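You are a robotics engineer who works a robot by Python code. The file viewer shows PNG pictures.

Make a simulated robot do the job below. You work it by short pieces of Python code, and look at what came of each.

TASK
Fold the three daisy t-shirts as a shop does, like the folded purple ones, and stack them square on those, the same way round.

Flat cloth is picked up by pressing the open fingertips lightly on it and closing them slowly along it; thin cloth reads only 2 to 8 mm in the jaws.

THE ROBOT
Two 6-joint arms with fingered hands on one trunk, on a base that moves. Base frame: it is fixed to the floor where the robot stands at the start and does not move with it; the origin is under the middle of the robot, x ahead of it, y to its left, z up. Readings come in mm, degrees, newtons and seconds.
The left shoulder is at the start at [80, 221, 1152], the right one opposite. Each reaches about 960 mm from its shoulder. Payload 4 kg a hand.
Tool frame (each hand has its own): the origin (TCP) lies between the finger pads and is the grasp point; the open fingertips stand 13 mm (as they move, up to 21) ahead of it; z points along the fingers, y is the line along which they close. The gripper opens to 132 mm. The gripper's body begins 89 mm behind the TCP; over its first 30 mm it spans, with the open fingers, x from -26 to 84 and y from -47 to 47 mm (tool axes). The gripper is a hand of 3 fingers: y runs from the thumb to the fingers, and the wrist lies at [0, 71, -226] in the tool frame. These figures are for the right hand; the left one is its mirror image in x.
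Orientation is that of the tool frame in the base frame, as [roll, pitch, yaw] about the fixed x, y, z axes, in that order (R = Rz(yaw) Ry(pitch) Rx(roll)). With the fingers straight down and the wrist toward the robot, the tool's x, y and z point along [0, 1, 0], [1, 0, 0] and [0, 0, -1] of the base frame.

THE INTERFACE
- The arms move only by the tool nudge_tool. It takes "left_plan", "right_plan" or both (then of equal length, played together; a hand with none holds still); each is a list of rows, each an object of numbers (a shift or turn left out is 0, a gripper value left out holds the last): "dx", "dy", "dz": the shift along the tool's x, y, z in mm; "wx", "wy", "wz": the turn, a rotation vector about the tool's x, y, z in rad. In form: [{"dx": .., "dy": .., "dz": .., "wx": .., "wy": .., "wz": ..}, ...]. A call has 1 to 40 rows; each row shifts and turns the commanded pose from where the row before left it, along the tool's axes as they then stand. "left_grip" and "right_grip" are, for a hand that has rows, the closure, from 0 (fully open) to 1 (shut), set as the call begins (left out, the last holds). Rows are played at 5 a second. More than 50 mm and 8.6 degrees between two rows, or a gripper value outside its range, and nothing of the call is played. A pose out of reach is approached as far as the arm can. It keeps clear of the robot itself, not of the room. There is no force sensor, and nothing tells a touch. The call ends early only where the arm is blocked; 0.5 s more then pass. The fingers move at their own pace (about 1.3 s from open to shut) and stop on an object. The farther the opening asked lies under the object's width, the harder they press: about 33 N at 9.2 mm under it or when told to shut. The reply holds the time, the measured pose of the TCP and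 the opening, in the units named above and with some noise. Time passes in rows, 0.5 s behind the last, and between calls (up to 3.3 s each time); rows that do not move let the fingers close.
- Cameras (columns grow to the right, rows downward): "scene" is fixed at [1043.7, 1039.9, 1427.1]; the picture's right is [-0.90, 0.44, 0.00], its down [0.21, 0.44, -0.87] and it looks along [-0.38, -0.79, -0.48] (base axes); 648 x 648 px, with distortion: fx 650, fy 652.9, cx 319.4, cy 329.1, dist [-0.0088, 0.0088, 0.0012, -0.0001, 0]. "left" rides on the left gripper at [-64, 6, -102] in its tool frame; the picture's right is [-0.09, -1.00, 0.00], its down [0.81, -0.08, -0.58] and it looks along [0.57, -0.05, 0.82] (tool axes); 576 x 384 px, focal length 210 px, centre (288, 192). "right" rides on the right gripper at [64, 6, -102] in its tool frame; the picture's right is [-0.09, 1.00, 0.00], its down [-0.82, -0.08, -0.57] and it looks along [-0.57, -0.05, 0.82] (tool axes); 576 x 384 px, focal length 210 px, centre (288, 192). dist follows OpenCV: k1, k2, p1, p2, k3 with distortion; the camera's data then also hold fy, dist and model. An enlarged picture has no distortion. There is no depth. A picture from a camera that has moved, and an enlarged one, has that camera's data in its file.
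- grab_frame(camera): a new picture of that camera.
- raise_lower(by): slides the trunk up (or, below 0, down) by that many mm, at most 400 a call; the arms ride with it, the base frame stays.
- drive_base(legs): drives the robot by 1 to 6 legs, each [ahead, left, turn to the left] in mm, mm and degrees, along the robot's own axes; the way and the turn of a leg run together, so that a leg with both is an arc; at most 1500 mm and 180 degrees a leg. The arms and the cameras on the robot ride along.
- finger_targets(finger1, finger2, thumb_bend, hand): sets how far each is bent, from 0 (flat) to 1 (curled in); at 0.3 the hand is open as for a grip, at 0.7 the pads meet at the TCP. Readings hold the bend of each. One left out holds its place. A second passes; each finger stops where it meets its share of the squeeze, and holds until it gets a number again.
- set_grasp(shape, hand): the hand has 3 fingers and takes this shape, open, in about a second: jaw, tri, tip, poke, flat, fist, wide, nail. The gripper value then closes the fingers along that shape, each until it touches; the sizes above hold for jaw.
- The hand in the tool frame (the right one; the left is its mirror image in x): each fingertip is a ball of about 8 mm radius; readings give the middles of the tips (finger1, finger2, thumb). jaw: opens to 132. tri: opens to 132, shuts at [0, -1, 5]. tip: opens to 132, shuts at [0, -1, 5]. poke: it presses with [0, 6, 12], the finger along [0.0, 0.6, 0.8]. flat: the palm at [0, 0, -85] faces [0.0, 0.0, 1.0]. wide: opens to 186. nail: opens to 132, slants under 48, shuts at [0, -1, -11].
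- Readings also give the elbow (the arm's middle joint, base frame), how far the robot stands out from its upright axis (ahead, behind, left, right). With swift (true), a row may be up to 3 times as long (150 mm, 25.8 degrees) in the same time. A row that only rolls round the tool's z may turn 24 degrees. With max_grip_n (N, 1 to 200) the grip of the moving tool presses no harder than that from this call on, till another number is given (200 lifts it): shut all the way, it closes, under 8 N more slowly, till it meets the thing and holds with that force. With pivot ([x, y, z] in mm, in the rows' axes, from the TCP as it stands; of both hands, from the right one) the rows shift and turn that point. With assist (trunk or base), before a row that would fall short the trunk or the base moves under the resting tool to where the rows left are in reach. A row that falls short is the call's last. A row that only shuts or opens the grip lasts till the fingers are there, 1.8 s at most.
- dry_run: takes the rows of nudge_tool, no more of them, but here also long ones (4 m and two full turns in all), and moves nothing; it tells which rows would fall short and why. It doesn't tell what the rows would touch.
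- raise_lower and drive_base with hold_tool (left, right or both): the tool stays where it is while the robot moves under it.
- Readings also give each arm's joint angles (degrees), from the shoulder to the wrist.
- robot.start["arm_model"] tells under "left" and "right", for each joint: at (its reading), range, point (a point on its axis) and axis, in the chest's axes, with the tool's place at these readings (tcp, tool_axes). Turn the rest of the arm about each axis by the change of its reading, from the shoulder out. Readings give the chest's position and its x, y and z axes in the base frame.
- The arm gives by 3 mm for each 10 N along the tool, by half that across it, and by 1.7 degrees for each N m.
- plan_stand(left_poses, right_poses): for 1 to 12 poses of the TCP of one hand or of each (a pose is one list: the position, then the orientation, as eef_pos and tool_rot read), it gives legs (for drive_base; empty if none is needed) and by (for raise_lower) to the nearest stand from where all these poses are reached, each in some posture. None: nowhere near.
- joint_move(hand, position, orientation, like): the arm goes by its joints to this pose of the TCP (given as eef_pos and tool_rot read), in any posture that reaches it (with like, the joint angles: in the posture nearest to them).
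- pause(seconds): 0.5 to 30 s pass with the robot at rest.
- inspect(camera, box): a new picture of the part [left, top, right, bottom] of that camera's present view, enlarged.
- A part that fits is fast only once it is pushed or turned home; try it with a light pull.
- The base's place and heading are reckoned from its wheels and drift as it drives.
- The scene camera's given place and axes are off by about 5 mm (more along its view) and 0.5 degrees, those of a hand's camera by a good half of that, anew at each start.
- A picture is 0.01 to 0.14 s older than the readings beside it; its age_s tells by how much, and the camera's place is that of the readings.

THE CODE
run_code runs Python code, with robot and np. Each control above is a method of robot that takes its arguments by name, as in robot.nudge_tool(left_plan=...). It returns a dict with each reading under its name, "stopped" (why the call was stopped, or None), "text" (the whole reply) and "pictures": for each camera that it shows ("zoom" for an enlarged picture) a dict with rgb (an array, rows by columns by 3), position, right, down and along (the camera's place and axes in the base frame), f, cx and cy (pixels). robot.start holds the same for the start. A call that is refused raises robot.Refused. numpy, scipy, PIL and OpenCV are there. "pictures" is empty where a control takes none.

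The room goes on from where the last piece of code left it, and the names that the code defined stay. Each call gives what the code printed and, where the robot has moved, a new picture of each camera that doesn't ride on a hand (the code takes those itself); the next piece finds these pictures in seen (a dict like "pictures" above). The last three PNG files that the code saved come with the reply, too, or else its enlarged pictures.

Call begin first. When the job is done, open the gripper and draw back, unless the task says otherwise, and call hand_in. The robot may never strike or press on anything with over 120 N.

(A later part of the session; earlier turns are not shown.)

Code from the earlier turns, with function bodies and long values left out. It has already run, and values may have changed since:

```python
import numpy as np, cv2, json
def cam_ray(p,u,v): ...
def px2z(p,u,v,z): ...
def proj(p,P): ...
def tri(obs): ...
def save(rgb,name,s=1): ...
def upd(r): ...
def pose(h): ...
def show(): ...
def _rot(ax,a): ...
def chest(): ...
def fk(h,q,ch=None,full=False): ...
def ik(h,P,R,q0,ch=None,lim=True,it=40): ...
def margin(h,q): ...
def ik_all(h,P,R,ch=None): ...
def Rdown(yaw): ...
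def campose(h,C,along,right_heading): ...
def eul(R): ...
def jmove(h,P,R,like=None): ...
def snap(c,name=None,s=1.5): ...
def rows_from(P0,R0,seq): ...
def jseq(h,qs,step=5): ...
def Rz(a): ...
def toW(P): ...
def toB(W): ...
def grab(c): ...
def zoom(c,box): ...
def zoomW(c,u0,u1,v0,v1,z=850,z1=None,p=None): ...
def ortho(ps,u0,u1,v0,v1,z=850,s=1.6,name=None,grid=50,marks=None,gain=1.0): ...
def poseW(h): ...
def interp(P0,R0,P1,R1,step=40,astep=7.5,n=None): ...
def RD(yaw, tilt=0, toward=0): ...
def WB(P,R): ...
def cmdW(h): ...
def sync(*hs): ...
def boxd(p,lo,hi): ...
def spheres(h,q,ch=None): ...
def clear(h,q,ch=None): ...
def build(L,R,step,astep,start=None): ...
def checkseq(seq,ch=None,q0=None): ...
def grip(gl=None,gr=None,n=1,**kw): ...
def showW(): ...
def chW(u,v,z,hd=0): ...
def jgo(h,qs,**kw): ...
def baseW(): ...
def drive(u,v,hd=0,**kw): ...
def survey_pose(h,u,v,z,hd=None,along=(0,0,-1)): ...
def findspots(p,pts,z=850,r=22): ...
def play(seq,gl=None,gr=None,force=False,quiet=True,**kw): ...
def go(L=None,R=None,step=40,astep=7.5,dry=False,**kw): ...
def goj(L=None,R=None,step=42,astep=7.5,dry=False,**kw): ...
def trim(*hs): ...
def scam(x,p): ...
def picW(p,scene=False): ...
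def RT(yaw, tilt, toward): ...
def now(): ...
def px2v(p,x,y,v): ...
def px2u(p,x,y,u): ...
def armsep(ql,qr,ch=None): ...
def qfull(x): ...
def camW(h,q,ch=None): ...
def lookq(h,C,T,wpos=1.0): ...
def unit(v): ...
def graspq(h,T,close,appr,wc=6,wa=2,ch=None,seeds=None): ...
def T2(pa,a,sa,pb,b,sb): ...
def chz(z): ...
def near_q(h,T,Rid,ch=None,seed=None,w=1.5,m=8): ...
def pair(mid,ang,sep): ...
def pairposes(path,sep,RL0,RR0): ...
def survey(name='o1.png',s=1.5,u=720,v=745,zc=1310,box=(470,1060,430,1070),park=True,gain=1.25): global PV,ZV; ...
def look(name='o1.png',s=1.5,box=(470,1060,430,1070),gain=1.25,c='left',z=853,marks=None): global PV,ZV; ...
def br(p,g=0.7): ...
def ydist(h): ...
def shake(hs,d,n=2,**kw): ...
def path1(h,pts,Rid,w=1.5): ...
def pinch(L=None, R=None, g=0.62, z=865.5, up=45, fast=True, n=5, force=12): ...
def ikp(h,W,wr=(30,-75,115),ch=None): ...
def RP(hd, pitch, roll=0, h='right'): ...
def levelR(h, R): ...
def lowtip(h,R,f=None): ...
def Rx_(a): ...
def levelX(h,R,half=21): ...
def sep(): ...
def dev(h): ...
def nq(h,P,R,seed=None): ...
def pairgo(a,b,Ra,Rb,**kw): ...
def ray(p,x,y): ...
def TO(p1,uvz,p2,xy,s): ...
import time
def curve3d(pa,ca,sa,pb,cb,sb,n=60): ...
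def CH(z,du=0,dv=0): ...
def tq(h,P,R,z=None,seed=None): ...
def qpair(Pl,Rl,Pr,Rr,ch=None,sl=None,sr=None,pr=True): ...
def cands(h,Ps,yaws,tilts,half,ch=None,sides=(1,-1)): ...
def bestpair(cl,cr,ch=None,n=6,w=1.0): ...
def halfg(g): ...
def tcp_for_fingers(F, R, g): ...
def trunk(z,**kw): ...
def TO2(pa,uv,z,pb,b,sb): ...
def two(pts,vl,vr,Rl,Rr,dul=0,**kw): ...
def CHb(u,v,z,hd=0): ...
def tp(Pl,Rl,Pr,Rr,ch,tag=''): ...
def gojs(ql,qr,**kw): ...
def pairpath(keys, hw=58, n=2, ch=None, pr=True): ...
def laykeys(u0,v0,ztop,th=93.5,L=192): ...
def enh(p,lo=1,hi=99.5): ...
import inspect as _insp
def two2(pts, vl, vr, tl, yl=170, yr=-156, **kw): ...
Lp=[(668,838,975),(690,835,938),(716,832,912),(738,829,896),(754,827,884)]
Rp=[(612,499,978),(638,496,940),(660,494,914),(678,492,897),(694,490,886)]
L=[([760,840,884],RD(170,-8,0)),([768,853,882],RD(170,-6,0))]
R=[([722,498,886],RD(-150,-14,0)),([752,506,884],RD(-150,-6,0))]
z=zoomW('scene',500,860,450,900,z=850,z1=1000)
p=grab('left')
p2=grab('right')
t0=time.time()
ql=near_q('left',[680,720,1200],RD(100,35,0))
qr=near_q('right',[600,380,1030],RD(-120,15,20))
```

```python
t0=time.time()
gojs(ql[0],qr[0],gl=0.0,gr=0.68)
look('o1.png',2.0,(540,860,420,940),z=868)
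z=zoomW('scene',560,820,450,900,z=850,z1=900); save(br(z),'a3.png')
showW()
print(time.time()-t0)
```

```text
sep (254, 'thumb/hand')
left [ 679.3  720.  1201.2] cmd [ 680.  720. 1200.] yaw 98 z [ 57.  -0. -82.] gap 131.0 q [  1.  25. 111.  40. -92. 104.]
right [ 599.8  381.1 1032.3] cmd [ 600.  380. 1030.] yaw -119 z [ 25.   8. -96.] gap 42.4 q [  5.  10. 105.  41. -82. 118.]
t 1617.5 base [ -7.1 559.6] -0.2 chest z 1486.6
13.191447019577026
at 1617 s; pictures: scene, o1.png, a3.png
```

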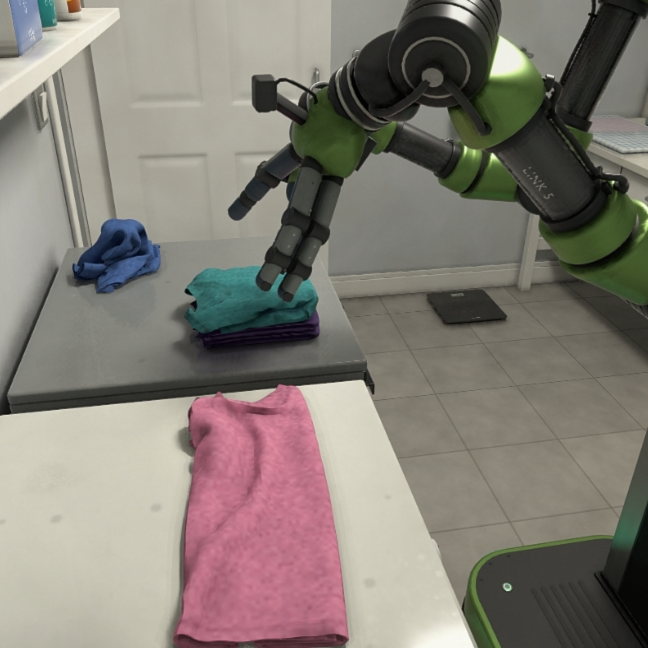

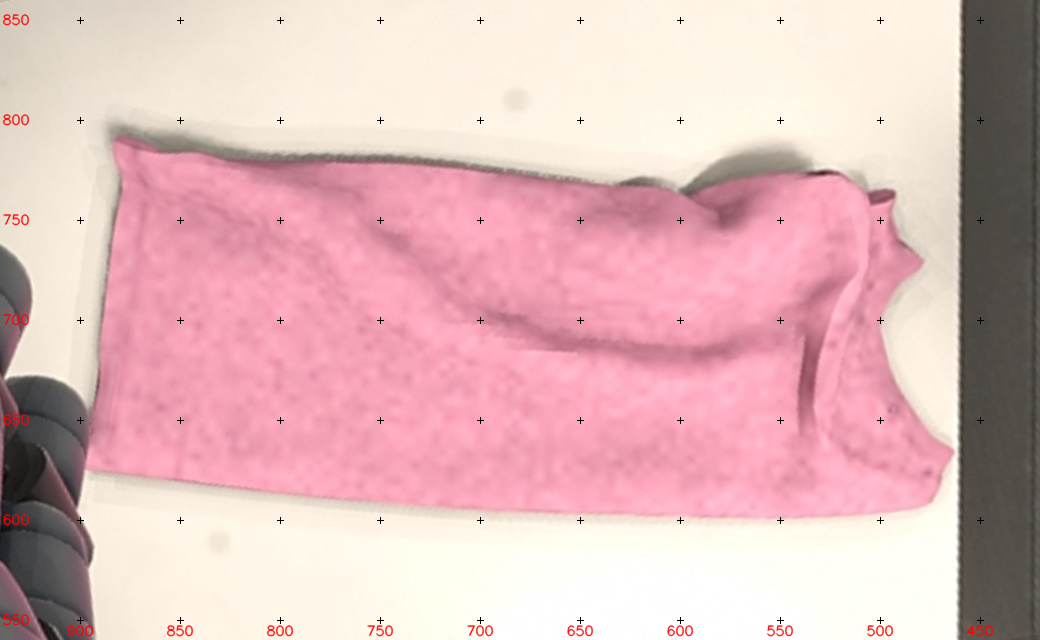

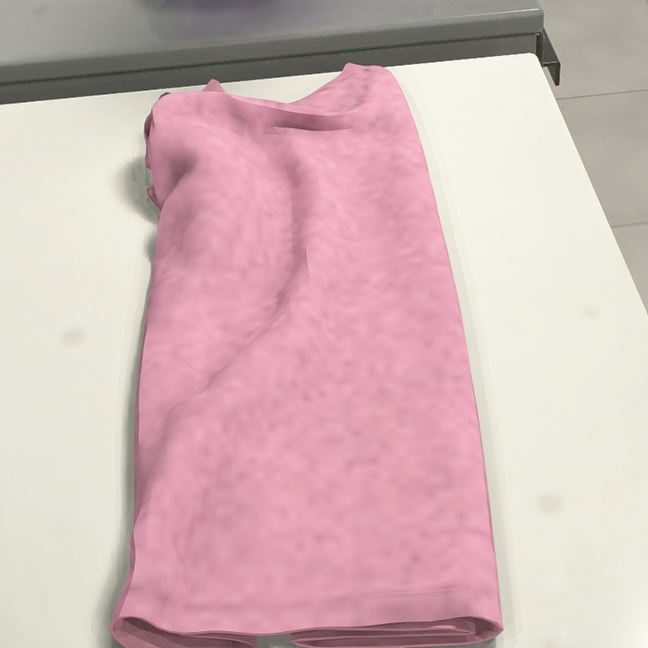

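```python
z1=zoomW('left',590,790,455,620,z=860,z1=885); save(enh(z1),'a1.png',1.6)
z2=zoomW('scene',590,800,455,640,z=850,z1=900); save(enh(z2),'a2.png',1.4)
p2=grab('right'); save(br(p2),'a3.png',2)
```

```text
at 1617 s; pictures: a1.png, a2.png, a3.png
```

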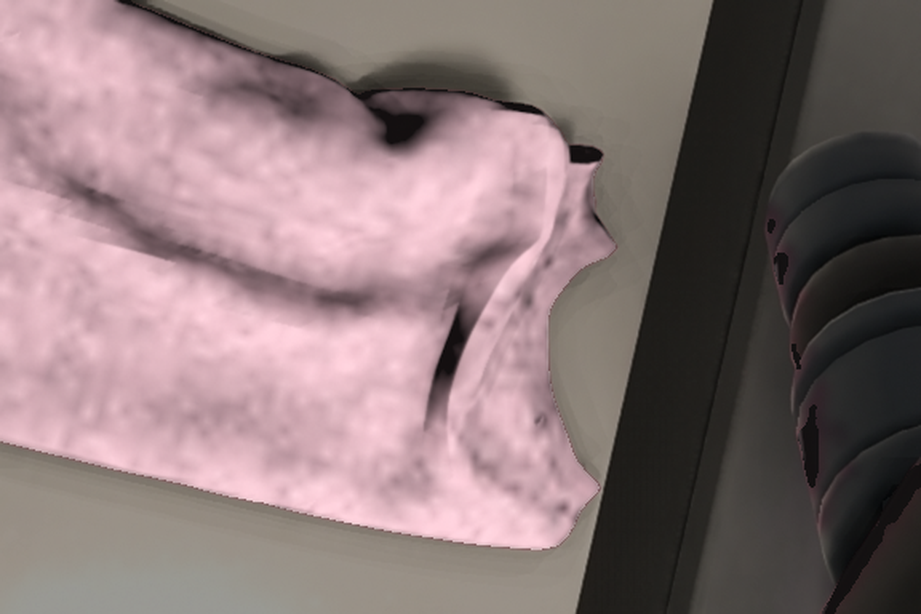

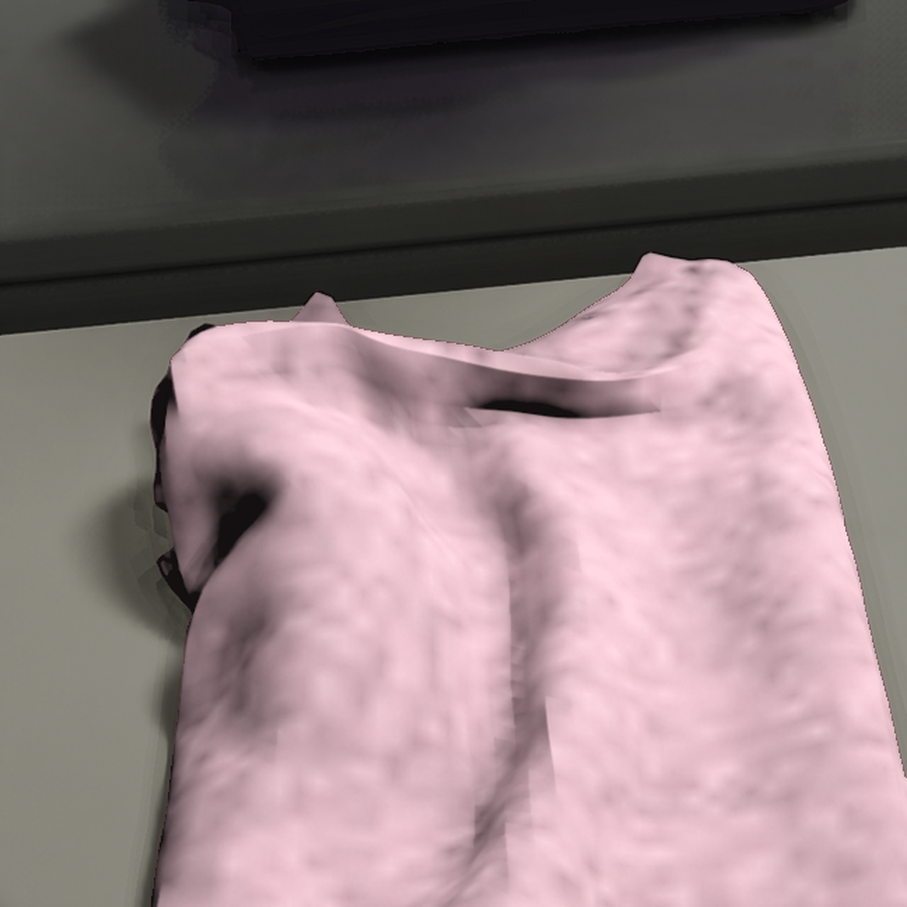

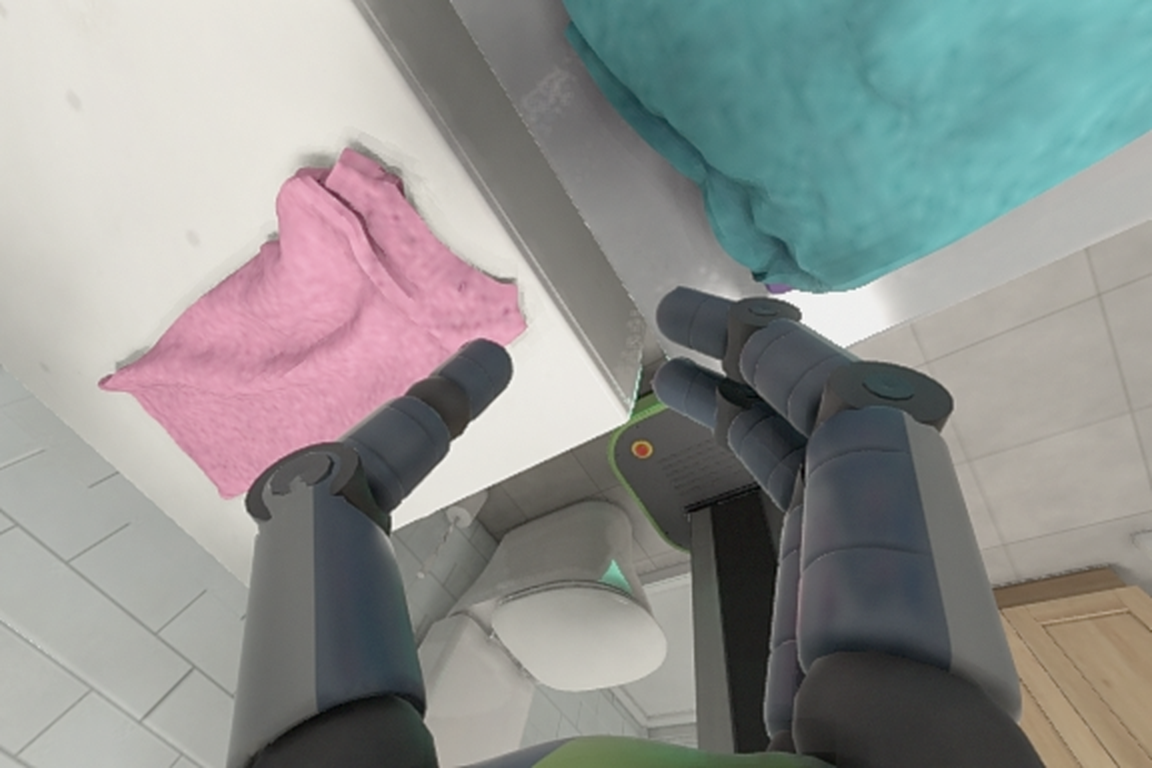

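```python
t0=time.time()
qr=near_q('right',[640,250,1190],RD(-100,30,0))
print(np.round(qr[0]),qr[2],qr[3])
gojs(ql[0],qr[0],gl=0.0,gr=0.0)
look('o1.png',2.6,(480,840,80,400),z=915,c='right')
z=zoomW('scene',520,800,120,340,z=850,z1=930); save(br(z),'a3.png',1.4)
print(time.time()-t0)
```

```text
[  20.   26.    0.  109.   51. -105.   97.] 3.3406963948342525e-05 0.4136068448492195
sep (253, 'thumb/hand')
15.344080448150635
at 1620 s; pictures: scene, o1.png, a3.png
```

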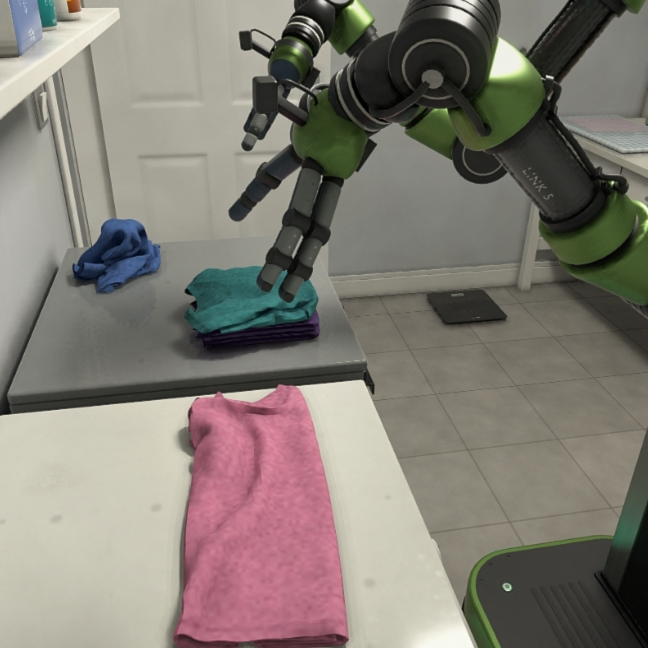

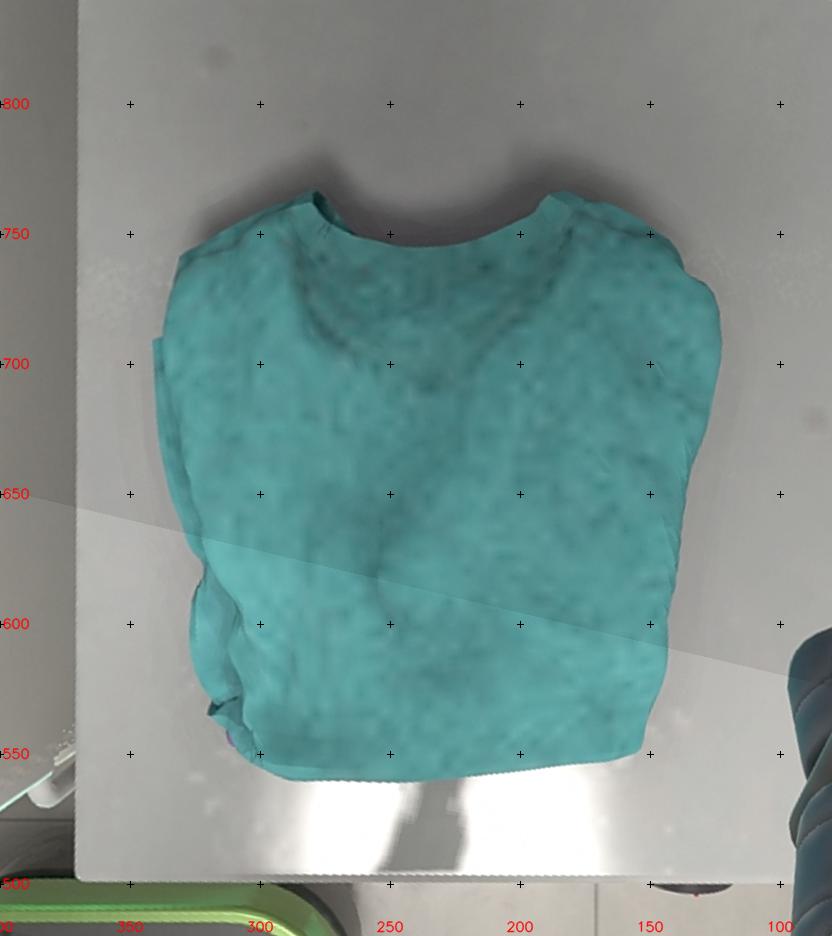

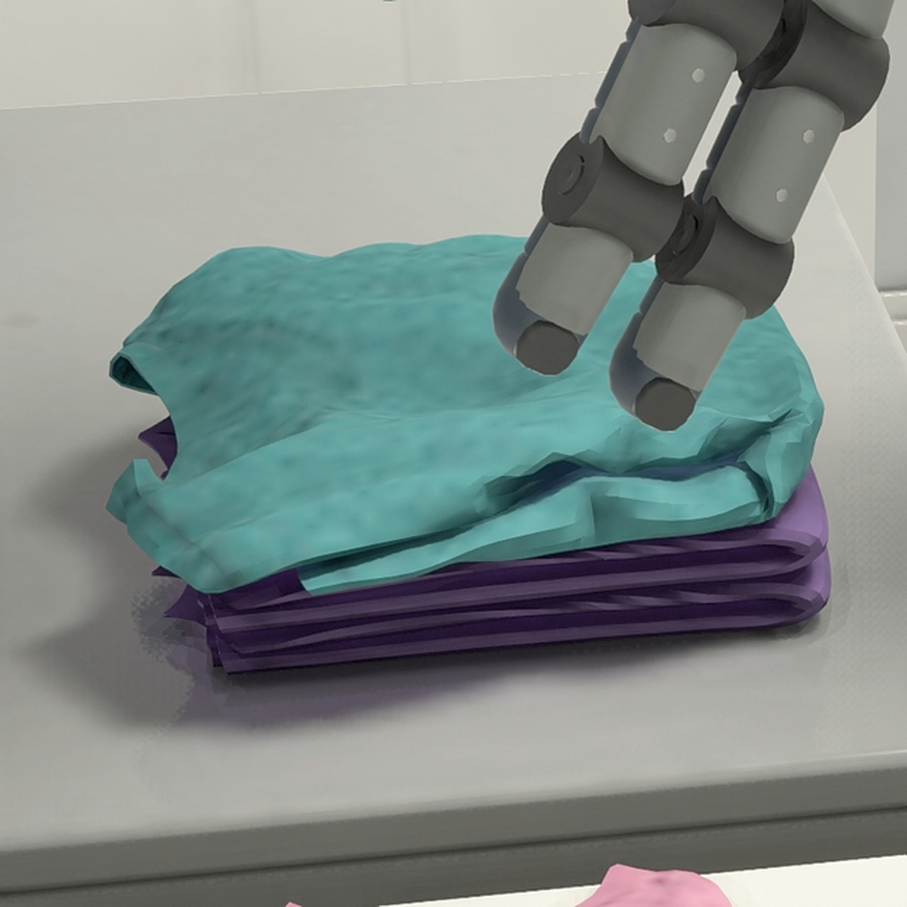

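```python
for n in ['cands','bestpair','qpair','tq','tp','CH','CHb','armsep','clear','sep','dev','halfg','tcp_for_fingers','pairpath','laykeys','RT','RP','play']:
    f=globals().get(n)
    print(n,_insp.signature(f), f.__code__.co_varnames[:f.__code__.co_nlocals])
for k in laykeys(550,232,920): print([np.round(x,2).tolist() if isinstance(x,np.ndarray) else x for x in k[:4]])
print(robot.start['arm_model']['right'].keys() if isinstance(robot.start['arm_model']['right'],dict) else robot.start['arm_model']['right'])
import json
print(json.dumps(robot.start['arm_model']['right'],default=lambda o:np.round(o,1).tolist())[:1500])
```

```text
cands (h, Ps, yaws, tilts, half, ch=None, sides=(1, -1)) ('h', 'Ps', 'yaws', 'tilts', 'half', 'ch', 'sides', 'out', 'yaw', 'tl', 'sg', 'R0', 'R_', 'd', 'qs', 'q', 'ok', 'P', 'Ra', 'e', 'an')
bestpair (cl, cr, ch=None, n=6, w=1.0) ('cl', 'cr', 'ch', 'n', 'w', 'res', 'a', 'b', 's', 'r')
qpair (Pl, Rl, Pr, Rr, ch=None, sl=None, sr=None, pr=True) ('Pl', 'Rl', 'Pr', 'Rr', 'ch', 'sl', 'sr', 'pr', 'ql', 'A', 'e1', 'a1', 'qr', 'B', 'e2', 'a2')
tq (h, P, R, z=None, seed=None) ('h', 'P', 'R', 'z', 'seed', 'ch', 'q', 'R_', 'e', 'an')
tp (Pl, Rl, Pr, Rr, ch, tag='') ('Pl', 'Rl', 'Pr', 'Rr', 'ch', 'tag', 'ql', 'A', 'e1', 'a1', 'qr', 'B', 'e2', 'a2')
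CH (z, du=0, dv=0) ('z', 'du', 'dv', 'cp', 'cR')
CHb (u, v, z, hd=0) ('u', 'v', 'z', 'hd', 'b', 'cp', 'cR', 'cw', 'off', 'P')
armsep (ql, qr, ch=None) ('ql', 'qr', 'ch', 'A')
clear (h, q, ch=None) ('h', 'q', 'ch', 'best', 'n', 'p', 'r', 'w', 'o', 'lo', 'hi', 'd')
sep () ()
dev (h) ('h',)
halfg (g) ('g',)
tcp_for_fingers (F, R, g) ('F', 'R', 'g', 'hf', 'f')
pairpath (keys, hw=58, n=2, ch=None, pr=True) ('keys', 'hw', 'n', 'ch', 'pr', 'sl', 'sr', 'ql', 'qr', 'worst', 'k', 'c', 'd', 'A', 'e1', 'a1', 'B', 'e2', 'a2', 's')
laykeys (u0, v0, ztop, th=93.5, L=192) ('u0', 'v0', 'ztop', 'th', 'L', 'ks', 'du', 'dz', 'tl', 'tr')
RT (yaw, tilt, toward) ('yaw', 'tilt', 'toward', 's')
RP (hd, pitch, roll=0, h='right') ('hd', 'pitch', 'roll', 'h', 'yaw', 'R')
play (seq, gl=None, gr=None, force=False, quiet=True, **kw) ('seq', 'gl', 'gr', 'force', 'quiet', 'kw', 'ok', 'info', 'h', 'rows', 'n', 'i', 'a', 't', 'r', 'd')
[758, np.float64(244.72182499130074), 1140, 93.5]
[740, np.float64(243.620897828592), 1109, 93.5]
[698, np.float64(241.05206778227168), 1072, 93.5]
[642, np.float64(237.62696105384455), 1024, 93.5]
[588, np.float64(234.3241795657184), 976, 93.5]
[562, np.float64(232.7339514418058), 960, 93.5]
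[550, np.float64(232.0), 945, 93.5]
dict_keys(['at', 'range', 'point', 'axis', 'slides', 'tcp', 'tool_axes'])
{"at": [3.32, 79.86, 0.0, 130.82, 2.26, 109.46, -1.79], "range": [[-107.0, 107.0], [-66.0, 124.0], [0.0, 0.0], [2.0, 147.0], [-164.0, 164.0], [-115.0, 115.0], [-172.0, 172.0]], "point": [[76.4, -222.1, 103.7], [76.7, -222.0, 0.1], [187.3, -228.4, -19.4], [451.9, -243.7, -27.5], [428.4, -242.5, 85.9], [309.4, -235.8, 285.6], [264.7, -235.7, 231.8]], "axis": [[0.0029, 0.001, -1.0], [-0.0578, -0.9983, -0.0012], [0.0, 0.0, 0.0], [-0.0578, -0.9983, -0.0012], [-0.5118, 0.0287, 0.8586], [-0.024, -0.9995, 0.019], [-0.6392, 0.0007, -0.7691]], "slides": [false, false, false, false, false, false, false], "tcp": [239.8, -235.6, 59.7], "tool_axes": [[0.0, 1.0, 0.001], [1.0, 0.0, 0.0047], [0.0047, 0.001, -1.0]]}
at 1620 s; pictures: none, as the robot has not moved
```

```python
Rl0=RD(90); Rr0=levelX('right',RD(-82,30,8),27)
print(np.round(Rr0,2) if isinstance(Rr0,np.ndarray) else Rr0)
for b in [(40,565,1430),(80,565,1400)]:
    ch=CHb(*b)
    for v,zz in [(560,1000),(690,870),(810,870),(860,870),(925,885)]:
        tp([750,v,zz],Rl0,[637,v,zz],Rr0 if isinstance(Rr0,np.ndarray) else Rr0[0],ch,tag=f'{b} v{v}')
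```

```text
(array([[ 0.9,  0.1,  0.5],
       [ 0.1, -1. , -0.1],
       [ 0.5,  0.1, -0.9]]), np.float64(14.294704435190457))
(40, 565, 1430) v560 L [-14  47  53  39 -89 107] e0 a0 (56, 'wrist/shelf') R [-22  12 107  23 -83 101] e0 a0 (173, 'thumb/tops') (25, 'hand/cam')
(40, 565, 1430) v690 L [ -2  46  33  41 -80  85] e0 a0 (55, 'fing/tops') R [-36  19  75  18 -55 105] e0 a0 (44, 'thumb/tops') (24, 'hand/cam')
(40, 565, 1430) v810 L [  9  49  27  39 -85  75] e0 a1 (55, 'fing/tops') R [-46  34  51  13 -44 113] e0 a0 (44, 'thumb/tops') (12, 'fore/wrist')
(40, 565, 1430) v860 L [ 13  54  18  39 -83  68] e0 a1 (56, 'fing/tops') R [-49  45  31  12 -35 115] e0 a1 (44, 'thumb/tops') (14, 'fore/wrist')
(40, 565, 1430) v925 L [ 18  55  18  37 -85  64] e0 a4 (71, 'fing/tops') R [-51  50  18  43 -17  83] e0 a15 (54, 'fing/tops') (32, 'hand/cam')
(80, 565, 1400) v560 L [-15  40  71  39 -97 114] e0 a0 (56, 'wrist/shelf') R [-25   9 116  22 -88 105] e0 a0 (174, 'thumb/tops') (12, 'fore/hand')
(80, 565, 1400) v690 L [ -2  34  60  40 -91  94] e0 a0 (55, 'fing/tops') R [-39  13  88  15 -61 110] e0 a0 (44, 'thumb/tops') (12, 'fore/flange')
(80, 565, 1400) v810 L [  9  36  57  40 -98  85] e0 a0 (55, 'fing/tops') R [-49  28  67   9 -53 119] e0 a0 (44, 'thumb/tops') (-34, 'fore/wrist')
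(80, 565, 1400) v860 L [ 14  38  53  39 -99  80] e0 a0 (55, 'fing/tops') R [-52  35  53   7 -47 122] e0 a1 (44, 'thumb/tops') (-49, 'fore/wrist')
(80, 565, 1400) v925 L [  20   42   48   38 -102   75] e0 a0 (70, 'fing/tops') R [-55  50  28   5 -37 126] e0 a1 (59, 'thumb/tops') (-64, 'fore/wrist')
at 1620 s; pictures: none, as the robot has not moved
```

```python
ch=CHb(40,560,1420)
for th,u,v in [(0,690,690),(20,720,695),(45,750,680),(70,770,635),(93,775,585)]:
    q,A,e,a=near_q('left',[u,v,869],RD(79+th),ch=ch)
    print(th,np.round(q),round(e,1),round(np.degrees(a),1),clear('left',q,ch))
# symmetric pair poses
for b in [(20,560,1430)]:
    ch=CHb(*b)
    for sp,yw in [(12,170),(18,165),(18,175),(24,165)]:
        for u,zz in [(530,885),(640,870),(757,870),(700,1130)]:
            tp([u,560+57,zz],RD(yw,sp,-90),[u,560-57,zz],RD(-yw,sp,90),ch,tag=f'{sp} {yw} u{u}')
```

```text
0 [ -2.  33.   0.  58.  40. -96.  84.] 0.0 21.6 (54, 'fing/tops')
20 [ -2.  34.   0.  56.  39. -83.  98.] 0.0 12.8 (54, 'fing/tops')
45 [ -4.  35.   0.  55.  34. -67. 121.] 0.0 6.0 (54, 'fing/tops')
70 [-10.  37.   0.  52.  18. -52. 152.] 0.0 43.2 (54, 'fing/tops')
93 [-13.  39.   0.  47.  17. -46. 164.] 0.0 1003.3 (52, 'fing/tops')
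12 170 u530 L [-10  -4 105  29 -56 164] e0 a18 (58, 'fing/tops') R [-10  -4 105  29 -56 164] e0 a18 (58, 'fing/tops') (74, 'thumb/thumb')
12 170 u640 L [ -9  14  83  27 -54 164] e0 a14 (46, 'fing/tops') R [ -9  14  83  27 -53 164] e0 a14 (46, 'fing/tops') (73, 'hand/hand')
12 170 u757 L [ -8  37  47  26 -44 164] e0 a8 (50, 'fing/tops') R [ -8  37  47  26 -44 164] e0 a8 (50, 'fing/tops') (65, 'hand/hand')
12 170 u700 L [-11  35  96  19 -87 164] e0 a26 (99, 'hand/shelf') R [-11  35  96  19 -87 164] e0 a26 (100, 'hand/shelf') (24, 'hand/hand')
18 165 u530 L [ -8  -3 104  33 -57 164] e0 a11 (57, 'fing/tops') R [ -8  -3 104  33 -56 164] e0 a11 (57, 'fing/tops') (82, 'thumb/thumb')
18 165 u640 L [ -7  14  82  31 -54 164] e0 a7 (45, 'fing/tops') R [ -7  14  82  31 -53 164] e0 a7 (45, 'fing/tops') (82, 'thumb/thumb')
18 165 u757 L [ -7  37  48  29 -43 164] e0 a1 (48, 'fing/tops') R [ -7  37  48  29 -43 164] e0 a1 (48, 'fing/tops') (77, 'hand/hand')
18 165 u700 L [ -7  34  96  30 -85 164] e0 a23 (99, 'hand/shelf') R [ -7  34  96  29 -85 164] e0 a23 (99, 'hand/shelf') (50, 'thumb/thumb')
18 175 u530 L [ -6  -5 104  36 -53 164] e0 a20 (53, 'fing/tops') R [ -7  -5 104  36 -53 164] e0 a20 (53, 'fing/tops') (83, 'tip/tip')
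18 175 u640 L [ -6  13  82  35 -51 164] e0 a16 (42, 'fing/tops') R [ -6  13  82  35 -51 164] e0 a16 (42, 'fing/tops') (82, 'tip/tip')
18 175 u757 L [ -6  37  45  33 -43 164] e0 a10 (47, 'fing/tops') R [ -6  37  45  33 -43 164] e0 a10 (47, 'fing/tops') (82, 'tip/tip')
18 175 u700 L [ -8  34  97  27 -84 164] e0 a32 (102, 'hand/shelf') R [ -8  34  97  26 -84 164] e0 a33 (102, 'hand/shelf') (47, 'thumb/thumb')
24 165 u530 L [ -6  -4 103  38 -56 164] e0 a8 (55, 'fing/tops') R [ -6  -4 103  38 -55 164] e0 a9 (54, 'fing/tops') (83, 'tip/tip')
24 165 u640 L [ -5  14  80  36 -53 164] e0 a5 (42, 'fing/tops') R [ -6  14  81  36 -52 164] e0 a5 (42, 'fing/tops') (82, 'tip/tip')
24 165 u757 L [ -5  37  46  38 -43 159] e0 a1 (45, 'fing/tops') R [ -5  36  46  38 -43 159] e0 a1 (45, 'fing/tops') (82, 'tip/tip')
24 165 u700 L [ -4  33  95  39 -81 164] e0 a23 (101, 'hand/shelf') R [ -4  33  95  38 -81 164] e0 a23 (102, 'hand/shelf') (68, 'thumb/thumb')
at 1620 s; pictures: none, as the robot has not moved
```

```python
t0=time.time()
qr=near_q('right',[560,330,1150],RD(-120,15,20)); ql=near_q('left',[660,720,1130],RD(80,10,0))
gojs(ql[0],qr[0],gl=0.0,gr=0.68)
trunk(1425); drive(40,560,0)
for th,u,v in [(0,690,690),(45,750,680),(93,775,590)]:
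    q,A,e,a=near_q('left',[u,v,869],RD(63+th)); print(th,np.round(q),round(e,1),round(a,1))
go(L=[([690,688,930],RD(63))])
showW()
p=grab('left'); save(br(p),'a1.png',2)
print(time.time()-t0)
```

```text
sep (279, 'thumb/thumb')
base [ 42.1 560.   -0.2]
0 [  -3.   38.    0.   48.   37. -102.   69.] 0.0 0.5
45 [ -3.  40.   0.  45.  39. -72. 103.] 0.0 0.2
93 [-15.  41.   0.  43.  11. -45. 164.] 0.0 2.2
left [690.7 688.9 928.2] cmd [690. 688. 930.] yaw 63 z [  -0.    0. -100.] gap 131.0 q [  -3.   36.   61.   39. -111.   76.]
right [ 607.9  333.  1087.4] cmd [ 605.6  333.4 1089. ] yaw -119 z [ 25.   9. -96.] gap 41.7 q [  12.   15.  121.   46. -100.  127.]
t 1625.8 base [ 42.1 560. ] -0.2 chest z 1428.7
12.943216800689697
at 1626 s; pictures: scene, a1.png
```

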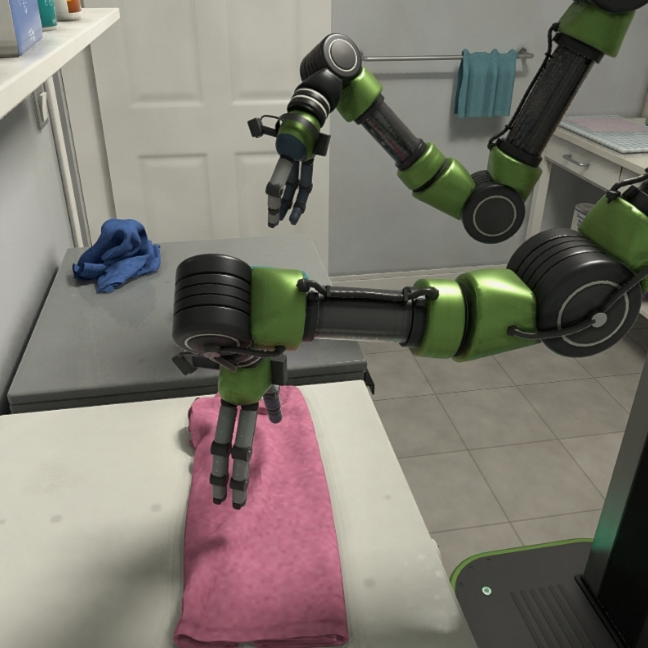

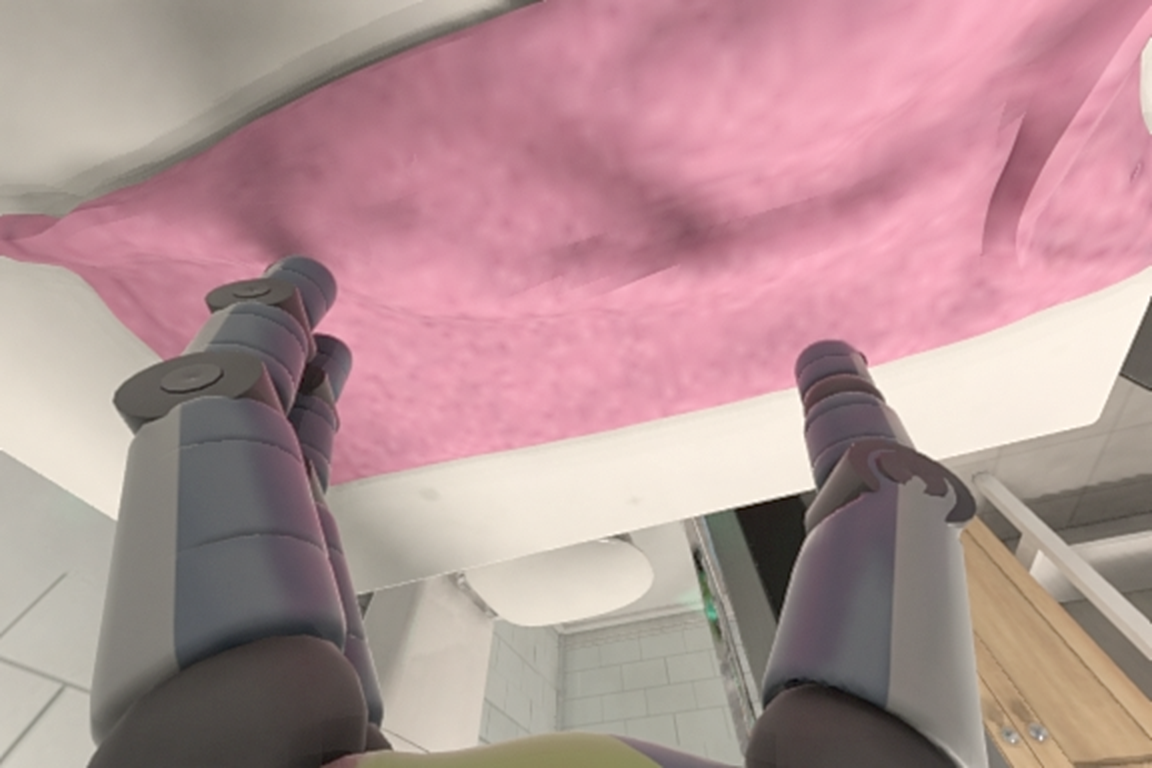

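```python
t0=time.time()
go(L=[([690,686,885],RD(63)),([690,686,868],RD(63))],step=20)
print(np.round(poseW('left')[0] if isinstance(poseW('left'),tuple) else poseW('left'),1))
go(L=[([722,690,868],RD(88))],astep=5)
showW()
z=zoomW('scene',500,900,450,900,z=850,z1=900); save(br(z),'a3.png')
print(time.time()-t0)
```

```text
[691.5 686.5 867.3]
left [724.1 689.7 866.4] cmd [722. 690. 868.] yaw 88 z [  -0.    0. -100.] gap 132.0 q [ -2.  38.  48.  40. -87.  87.]
right [ 607.6  332.9 1087.5] cmd [ 605.6  333.4 1089. ] yaw -119 z [ 25.   9. -96.] gap 41.7 q [  12.   15.  121.   46. -100.  127.]
t 1628.7 base [ 42.1 560. ] -0.2 chest z 1427.4
39.48883771896362
at 1629 s; pictures: scene, a3.png
```

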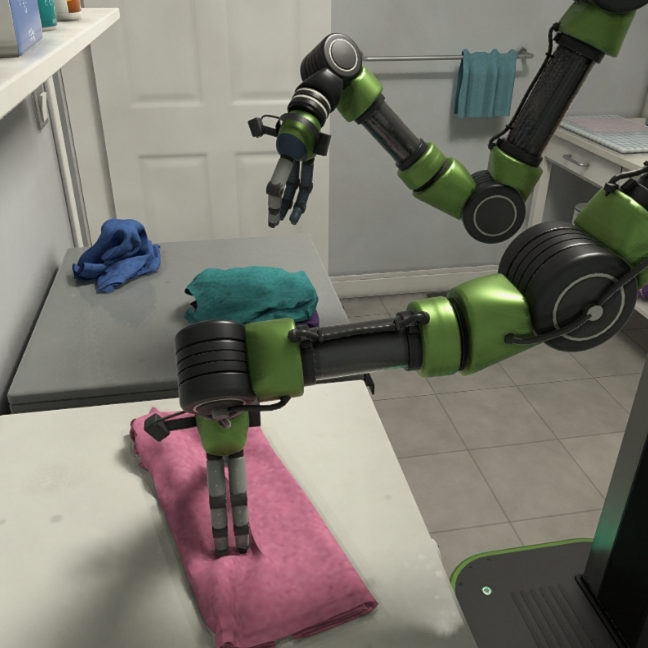

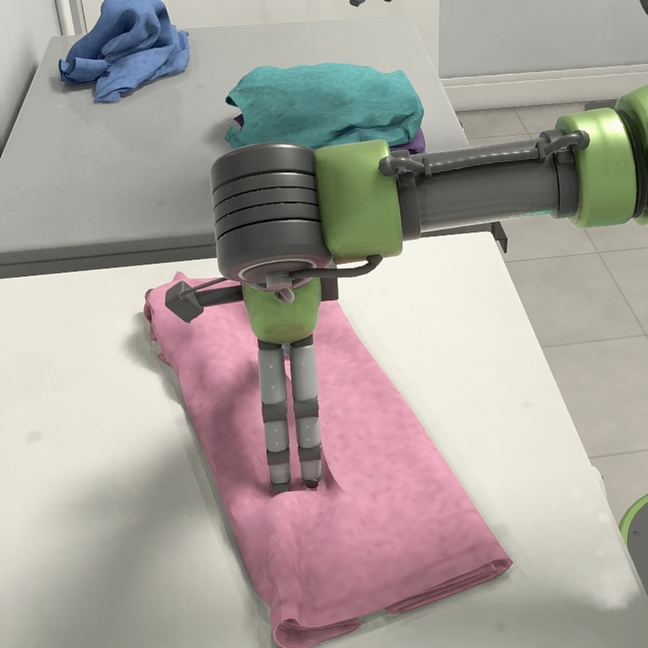

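```python
t0=time.time()
go(L=[([748,678,868],RD(108)),([765,640,868],RD(132)),([772,590,868],RD(155))],astep=6,step=25)
go(L=[([772,590,930],RD(155))])
ql=near_q('left',[680,620,1120],RD(100,35,0))
qr=near_q('right',[560,300,1100],RD(-120,15,20))
gojs(ql[0],qr[0],gl=0.0,gr=0.7)
look('o1.png',1.8,(490,1050,420,780),z=868)
z=zoomW('scene',520,1020,450,700,z=850,z1=900); save(br(z),'a3.png')
showW()
print(time.time()-t0)
```

```text
sep (179, 'wrist/thumb')
left [ 681.1  621.5 1118.5] cmd [ 680.  620. 1120.] yaw 98 z [ 58.   0. -82.] gap 130.2 q [-12.  18. 116.  30. -86. 111.]
right [ 562.   299.3 1099.4] cmd [ 560.  300. 1100.] yaw -119 z [ 25.   9. -96.] gap 39.5 q [  19.   12.  128.   51. -106.  127.]
t 1635.9 base [ 42.1 560. ] -0.2 chest z 1429.0
79.9700026512146
at 1636 s; pictures: scene, o1.png, a3.png
```

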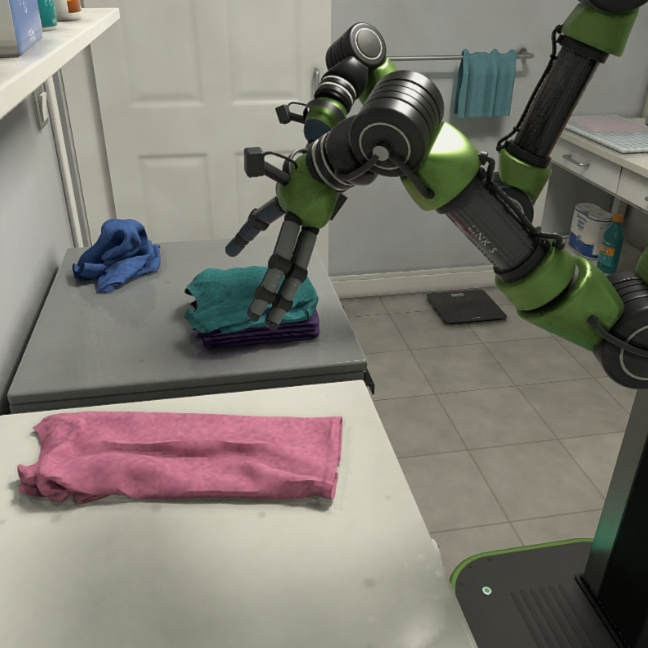

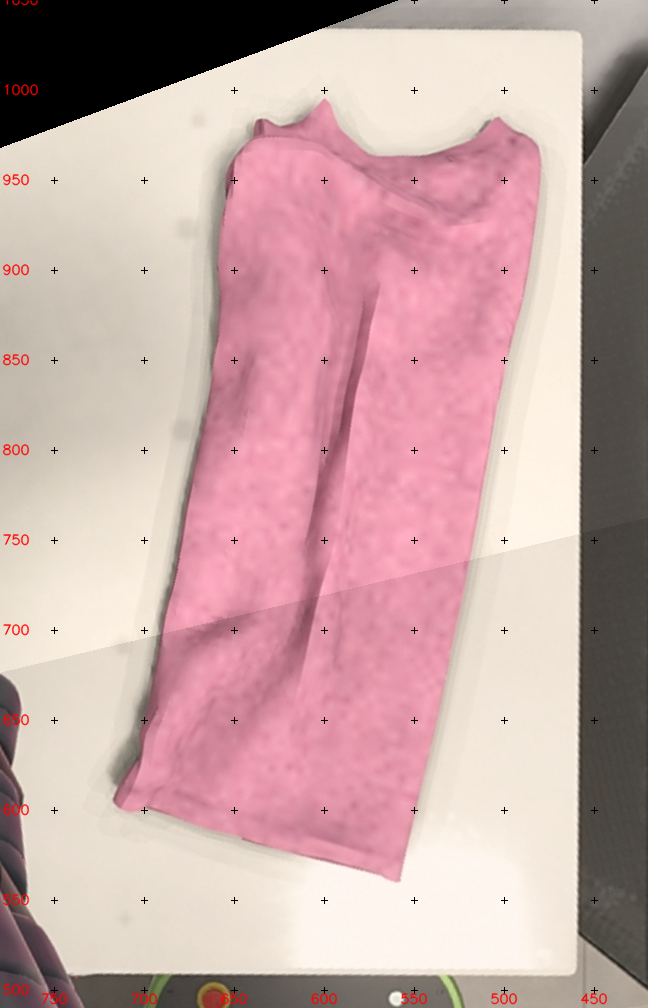

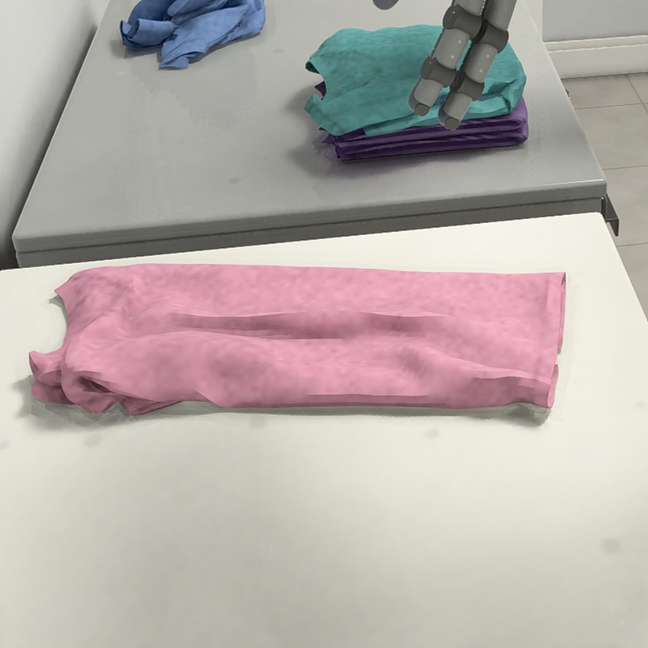

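```python
t0=time.time()
ql=near_q('left',[775,597,960],RD(138))
gojs(ql[0],qr[0],gl=0.0,gr=0.7)
go(L=[([780,595,890],RD(138)),([780,595,868],RD(138))],step=35)
go(L=[([786,568,868],RD(152))],astep=4,step=12)
go(L=[([786,568,930],RD(152))])
ql=near_q('left',[690,600,1120],RD(100,35,0))
gojs(ql[0],qr[0],gl=0.0,gr=0.7)
look('o1.png',1.8,(490,1050,420,780),z=868)
z=zoomW('scene',520,1020,450,700,z=850,z1=900); save(br(z),'a3.png')
print(time.time()-t0)
```

```text
sep (215, 'hand/thumb')
sep (196, 'hand/thumb')
64.76199746131897
at 1645 s; pictures: scene, o1.png, a3.png
```

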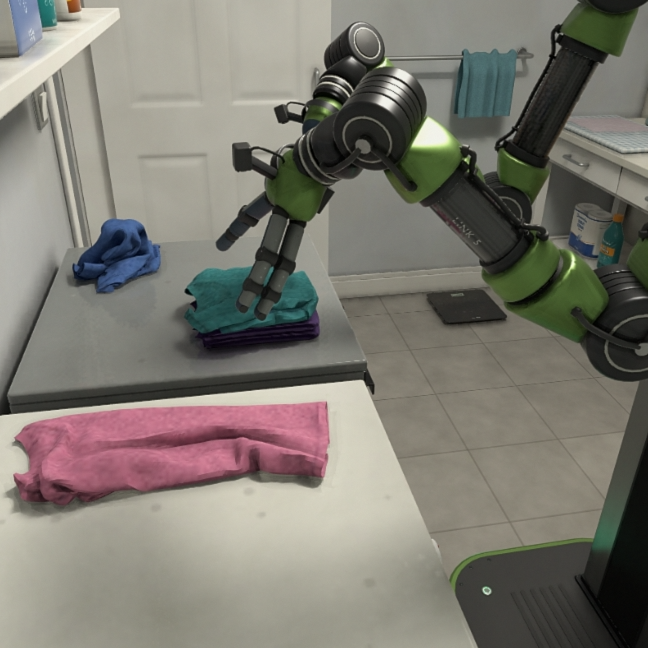

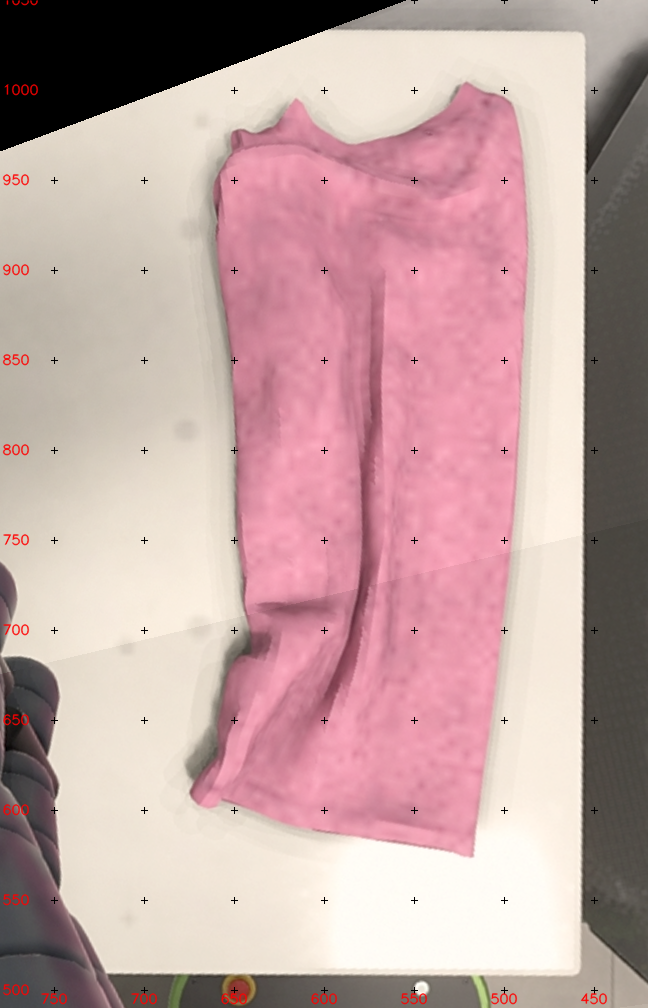

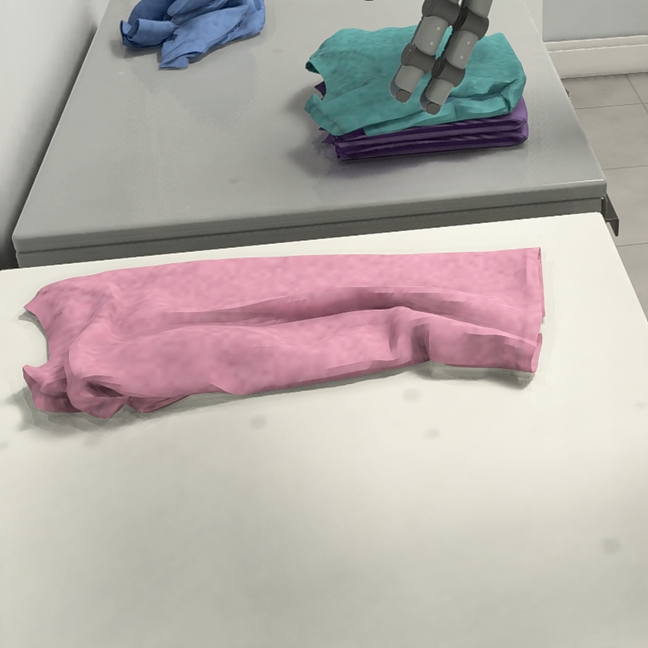

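```python
t0=time.time()
from scipy.spatial.transform import Rotation as Rot
def RS(h,yaw,sp,fw=0):
    # splayed: fingers lean inward by sp; fw: extra forward tilt
    R=RD(yaw)@Rot.from_euler('y',sp if h=='left' else -sp,degrees=True).as_matrix()
    return Rot.from_euler('y',-fw,degrees=True).as_matrix()@R
RL,oL=levelX('left',RS('left',161,20),27); RR,oR=levelX('right',RS('right',-161,20),27)
print(np.round(RL,2),oL,np.round(RR,2),oR)
for (a,b) in [([668,627,868],[650,532,868]),([715,632,955],[715,516,955]),([640,630,882],[640,514,882]),([770,625,868],[770,520,868]),([535,630,885],[535,514,885])]:
    tp(a,RL,b,RR,CH(1429))
print(np.round(RS('left',161,0,20)[:,2],2))
```

```text
[[-0.3 -0.9 -0.2]
 [-0.9  0.4 -0.3]
 [ 0.3  0.1 -0.9]] 13.65762881714511 [[ 0.3 -0.9 -0.2]
 [-0.9 -0.4  0.3]
 [-0.3  0.1 -0.9]] 13.65762881714511
 L [ -6  24  69  30 -65 164] e0 a4 (49, 'thumb/tops') R [-10  22  72  31 -64 164] e0 a8 (50, 'thumb/tops') (51, 'thumb/thumb')
 L [ -5  33  69  31 -74 164] e0 a7 (131, 'wrist/shelf') R [ -7  34  67  31 -72 164] e0 a9 (131, 'wrist/shelf') (65, 'thumb/thumb')
 L [ -6  19  79  31 -69 164] e0 a6 (63, 'thumb/tops') R [ -8  19  78  31 -67 164] e0 a8 (64, 'fing/tops') (68, 'thumb/thumb')
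 L [ -6  53  18  36 -46 153] e0 a1 (47, 'thumb/tops') R [ -8  53  18  35 -43 155] e0 a1 (48, 'thumb/tops') (62, 'hand/hand')
 L [ -6   2 101  32 -72 164] e0 a9 (66, 'fing/tops') R [ -9   2 100  33 -70 164] e0 a12 (64, 'fing/tops') (67, 'thumb/thumb')
[ 0.3  0.  -0.9]
at 1645 s; pictures: none, as the robot has not moved
```

```python
t0=time.time()
RL,oL=levelX('left',RS('left',155,20),25); RR,oR=levelX('right',RS('right',-154,20),25)
ql=near_q('left',[668,640,930],RL); qr=near_q('right',[650,520,930],RR)
print(ql[3],qr[3],armsep(ql[0],qr[0]))
gojs(ql[0],qr[0],gl=0.72,gr=0.72)
pinch(L=(668,626,RL,866.5),R=(651,534,RR,866.5),g=0.72,up=35,force=18)
print(sep())
p=grab('left'); save(br(p),'a1.png',2)
p2=grab('right'); save(br(p2),'a2.png',2)
z=zoomW('scene',540,800,480,700,z=850,z1=950); save(br(z),'a3.png')
print(time.time()-t0)
```

```text
1.9903482905444385 5.388662248364483 (63, 'thumb/thumb')
sep (63, 'thumb/thumb')
left [669.2 626.6 869. ] [25.3 18. ] 2.2
right [654.2 533.6 869.3] [20.9 17.2] 0.0
94.25598124257155
94.8530421257019
at 1653 s; pictures: scene, a1.png, a2.png, a3.png
```

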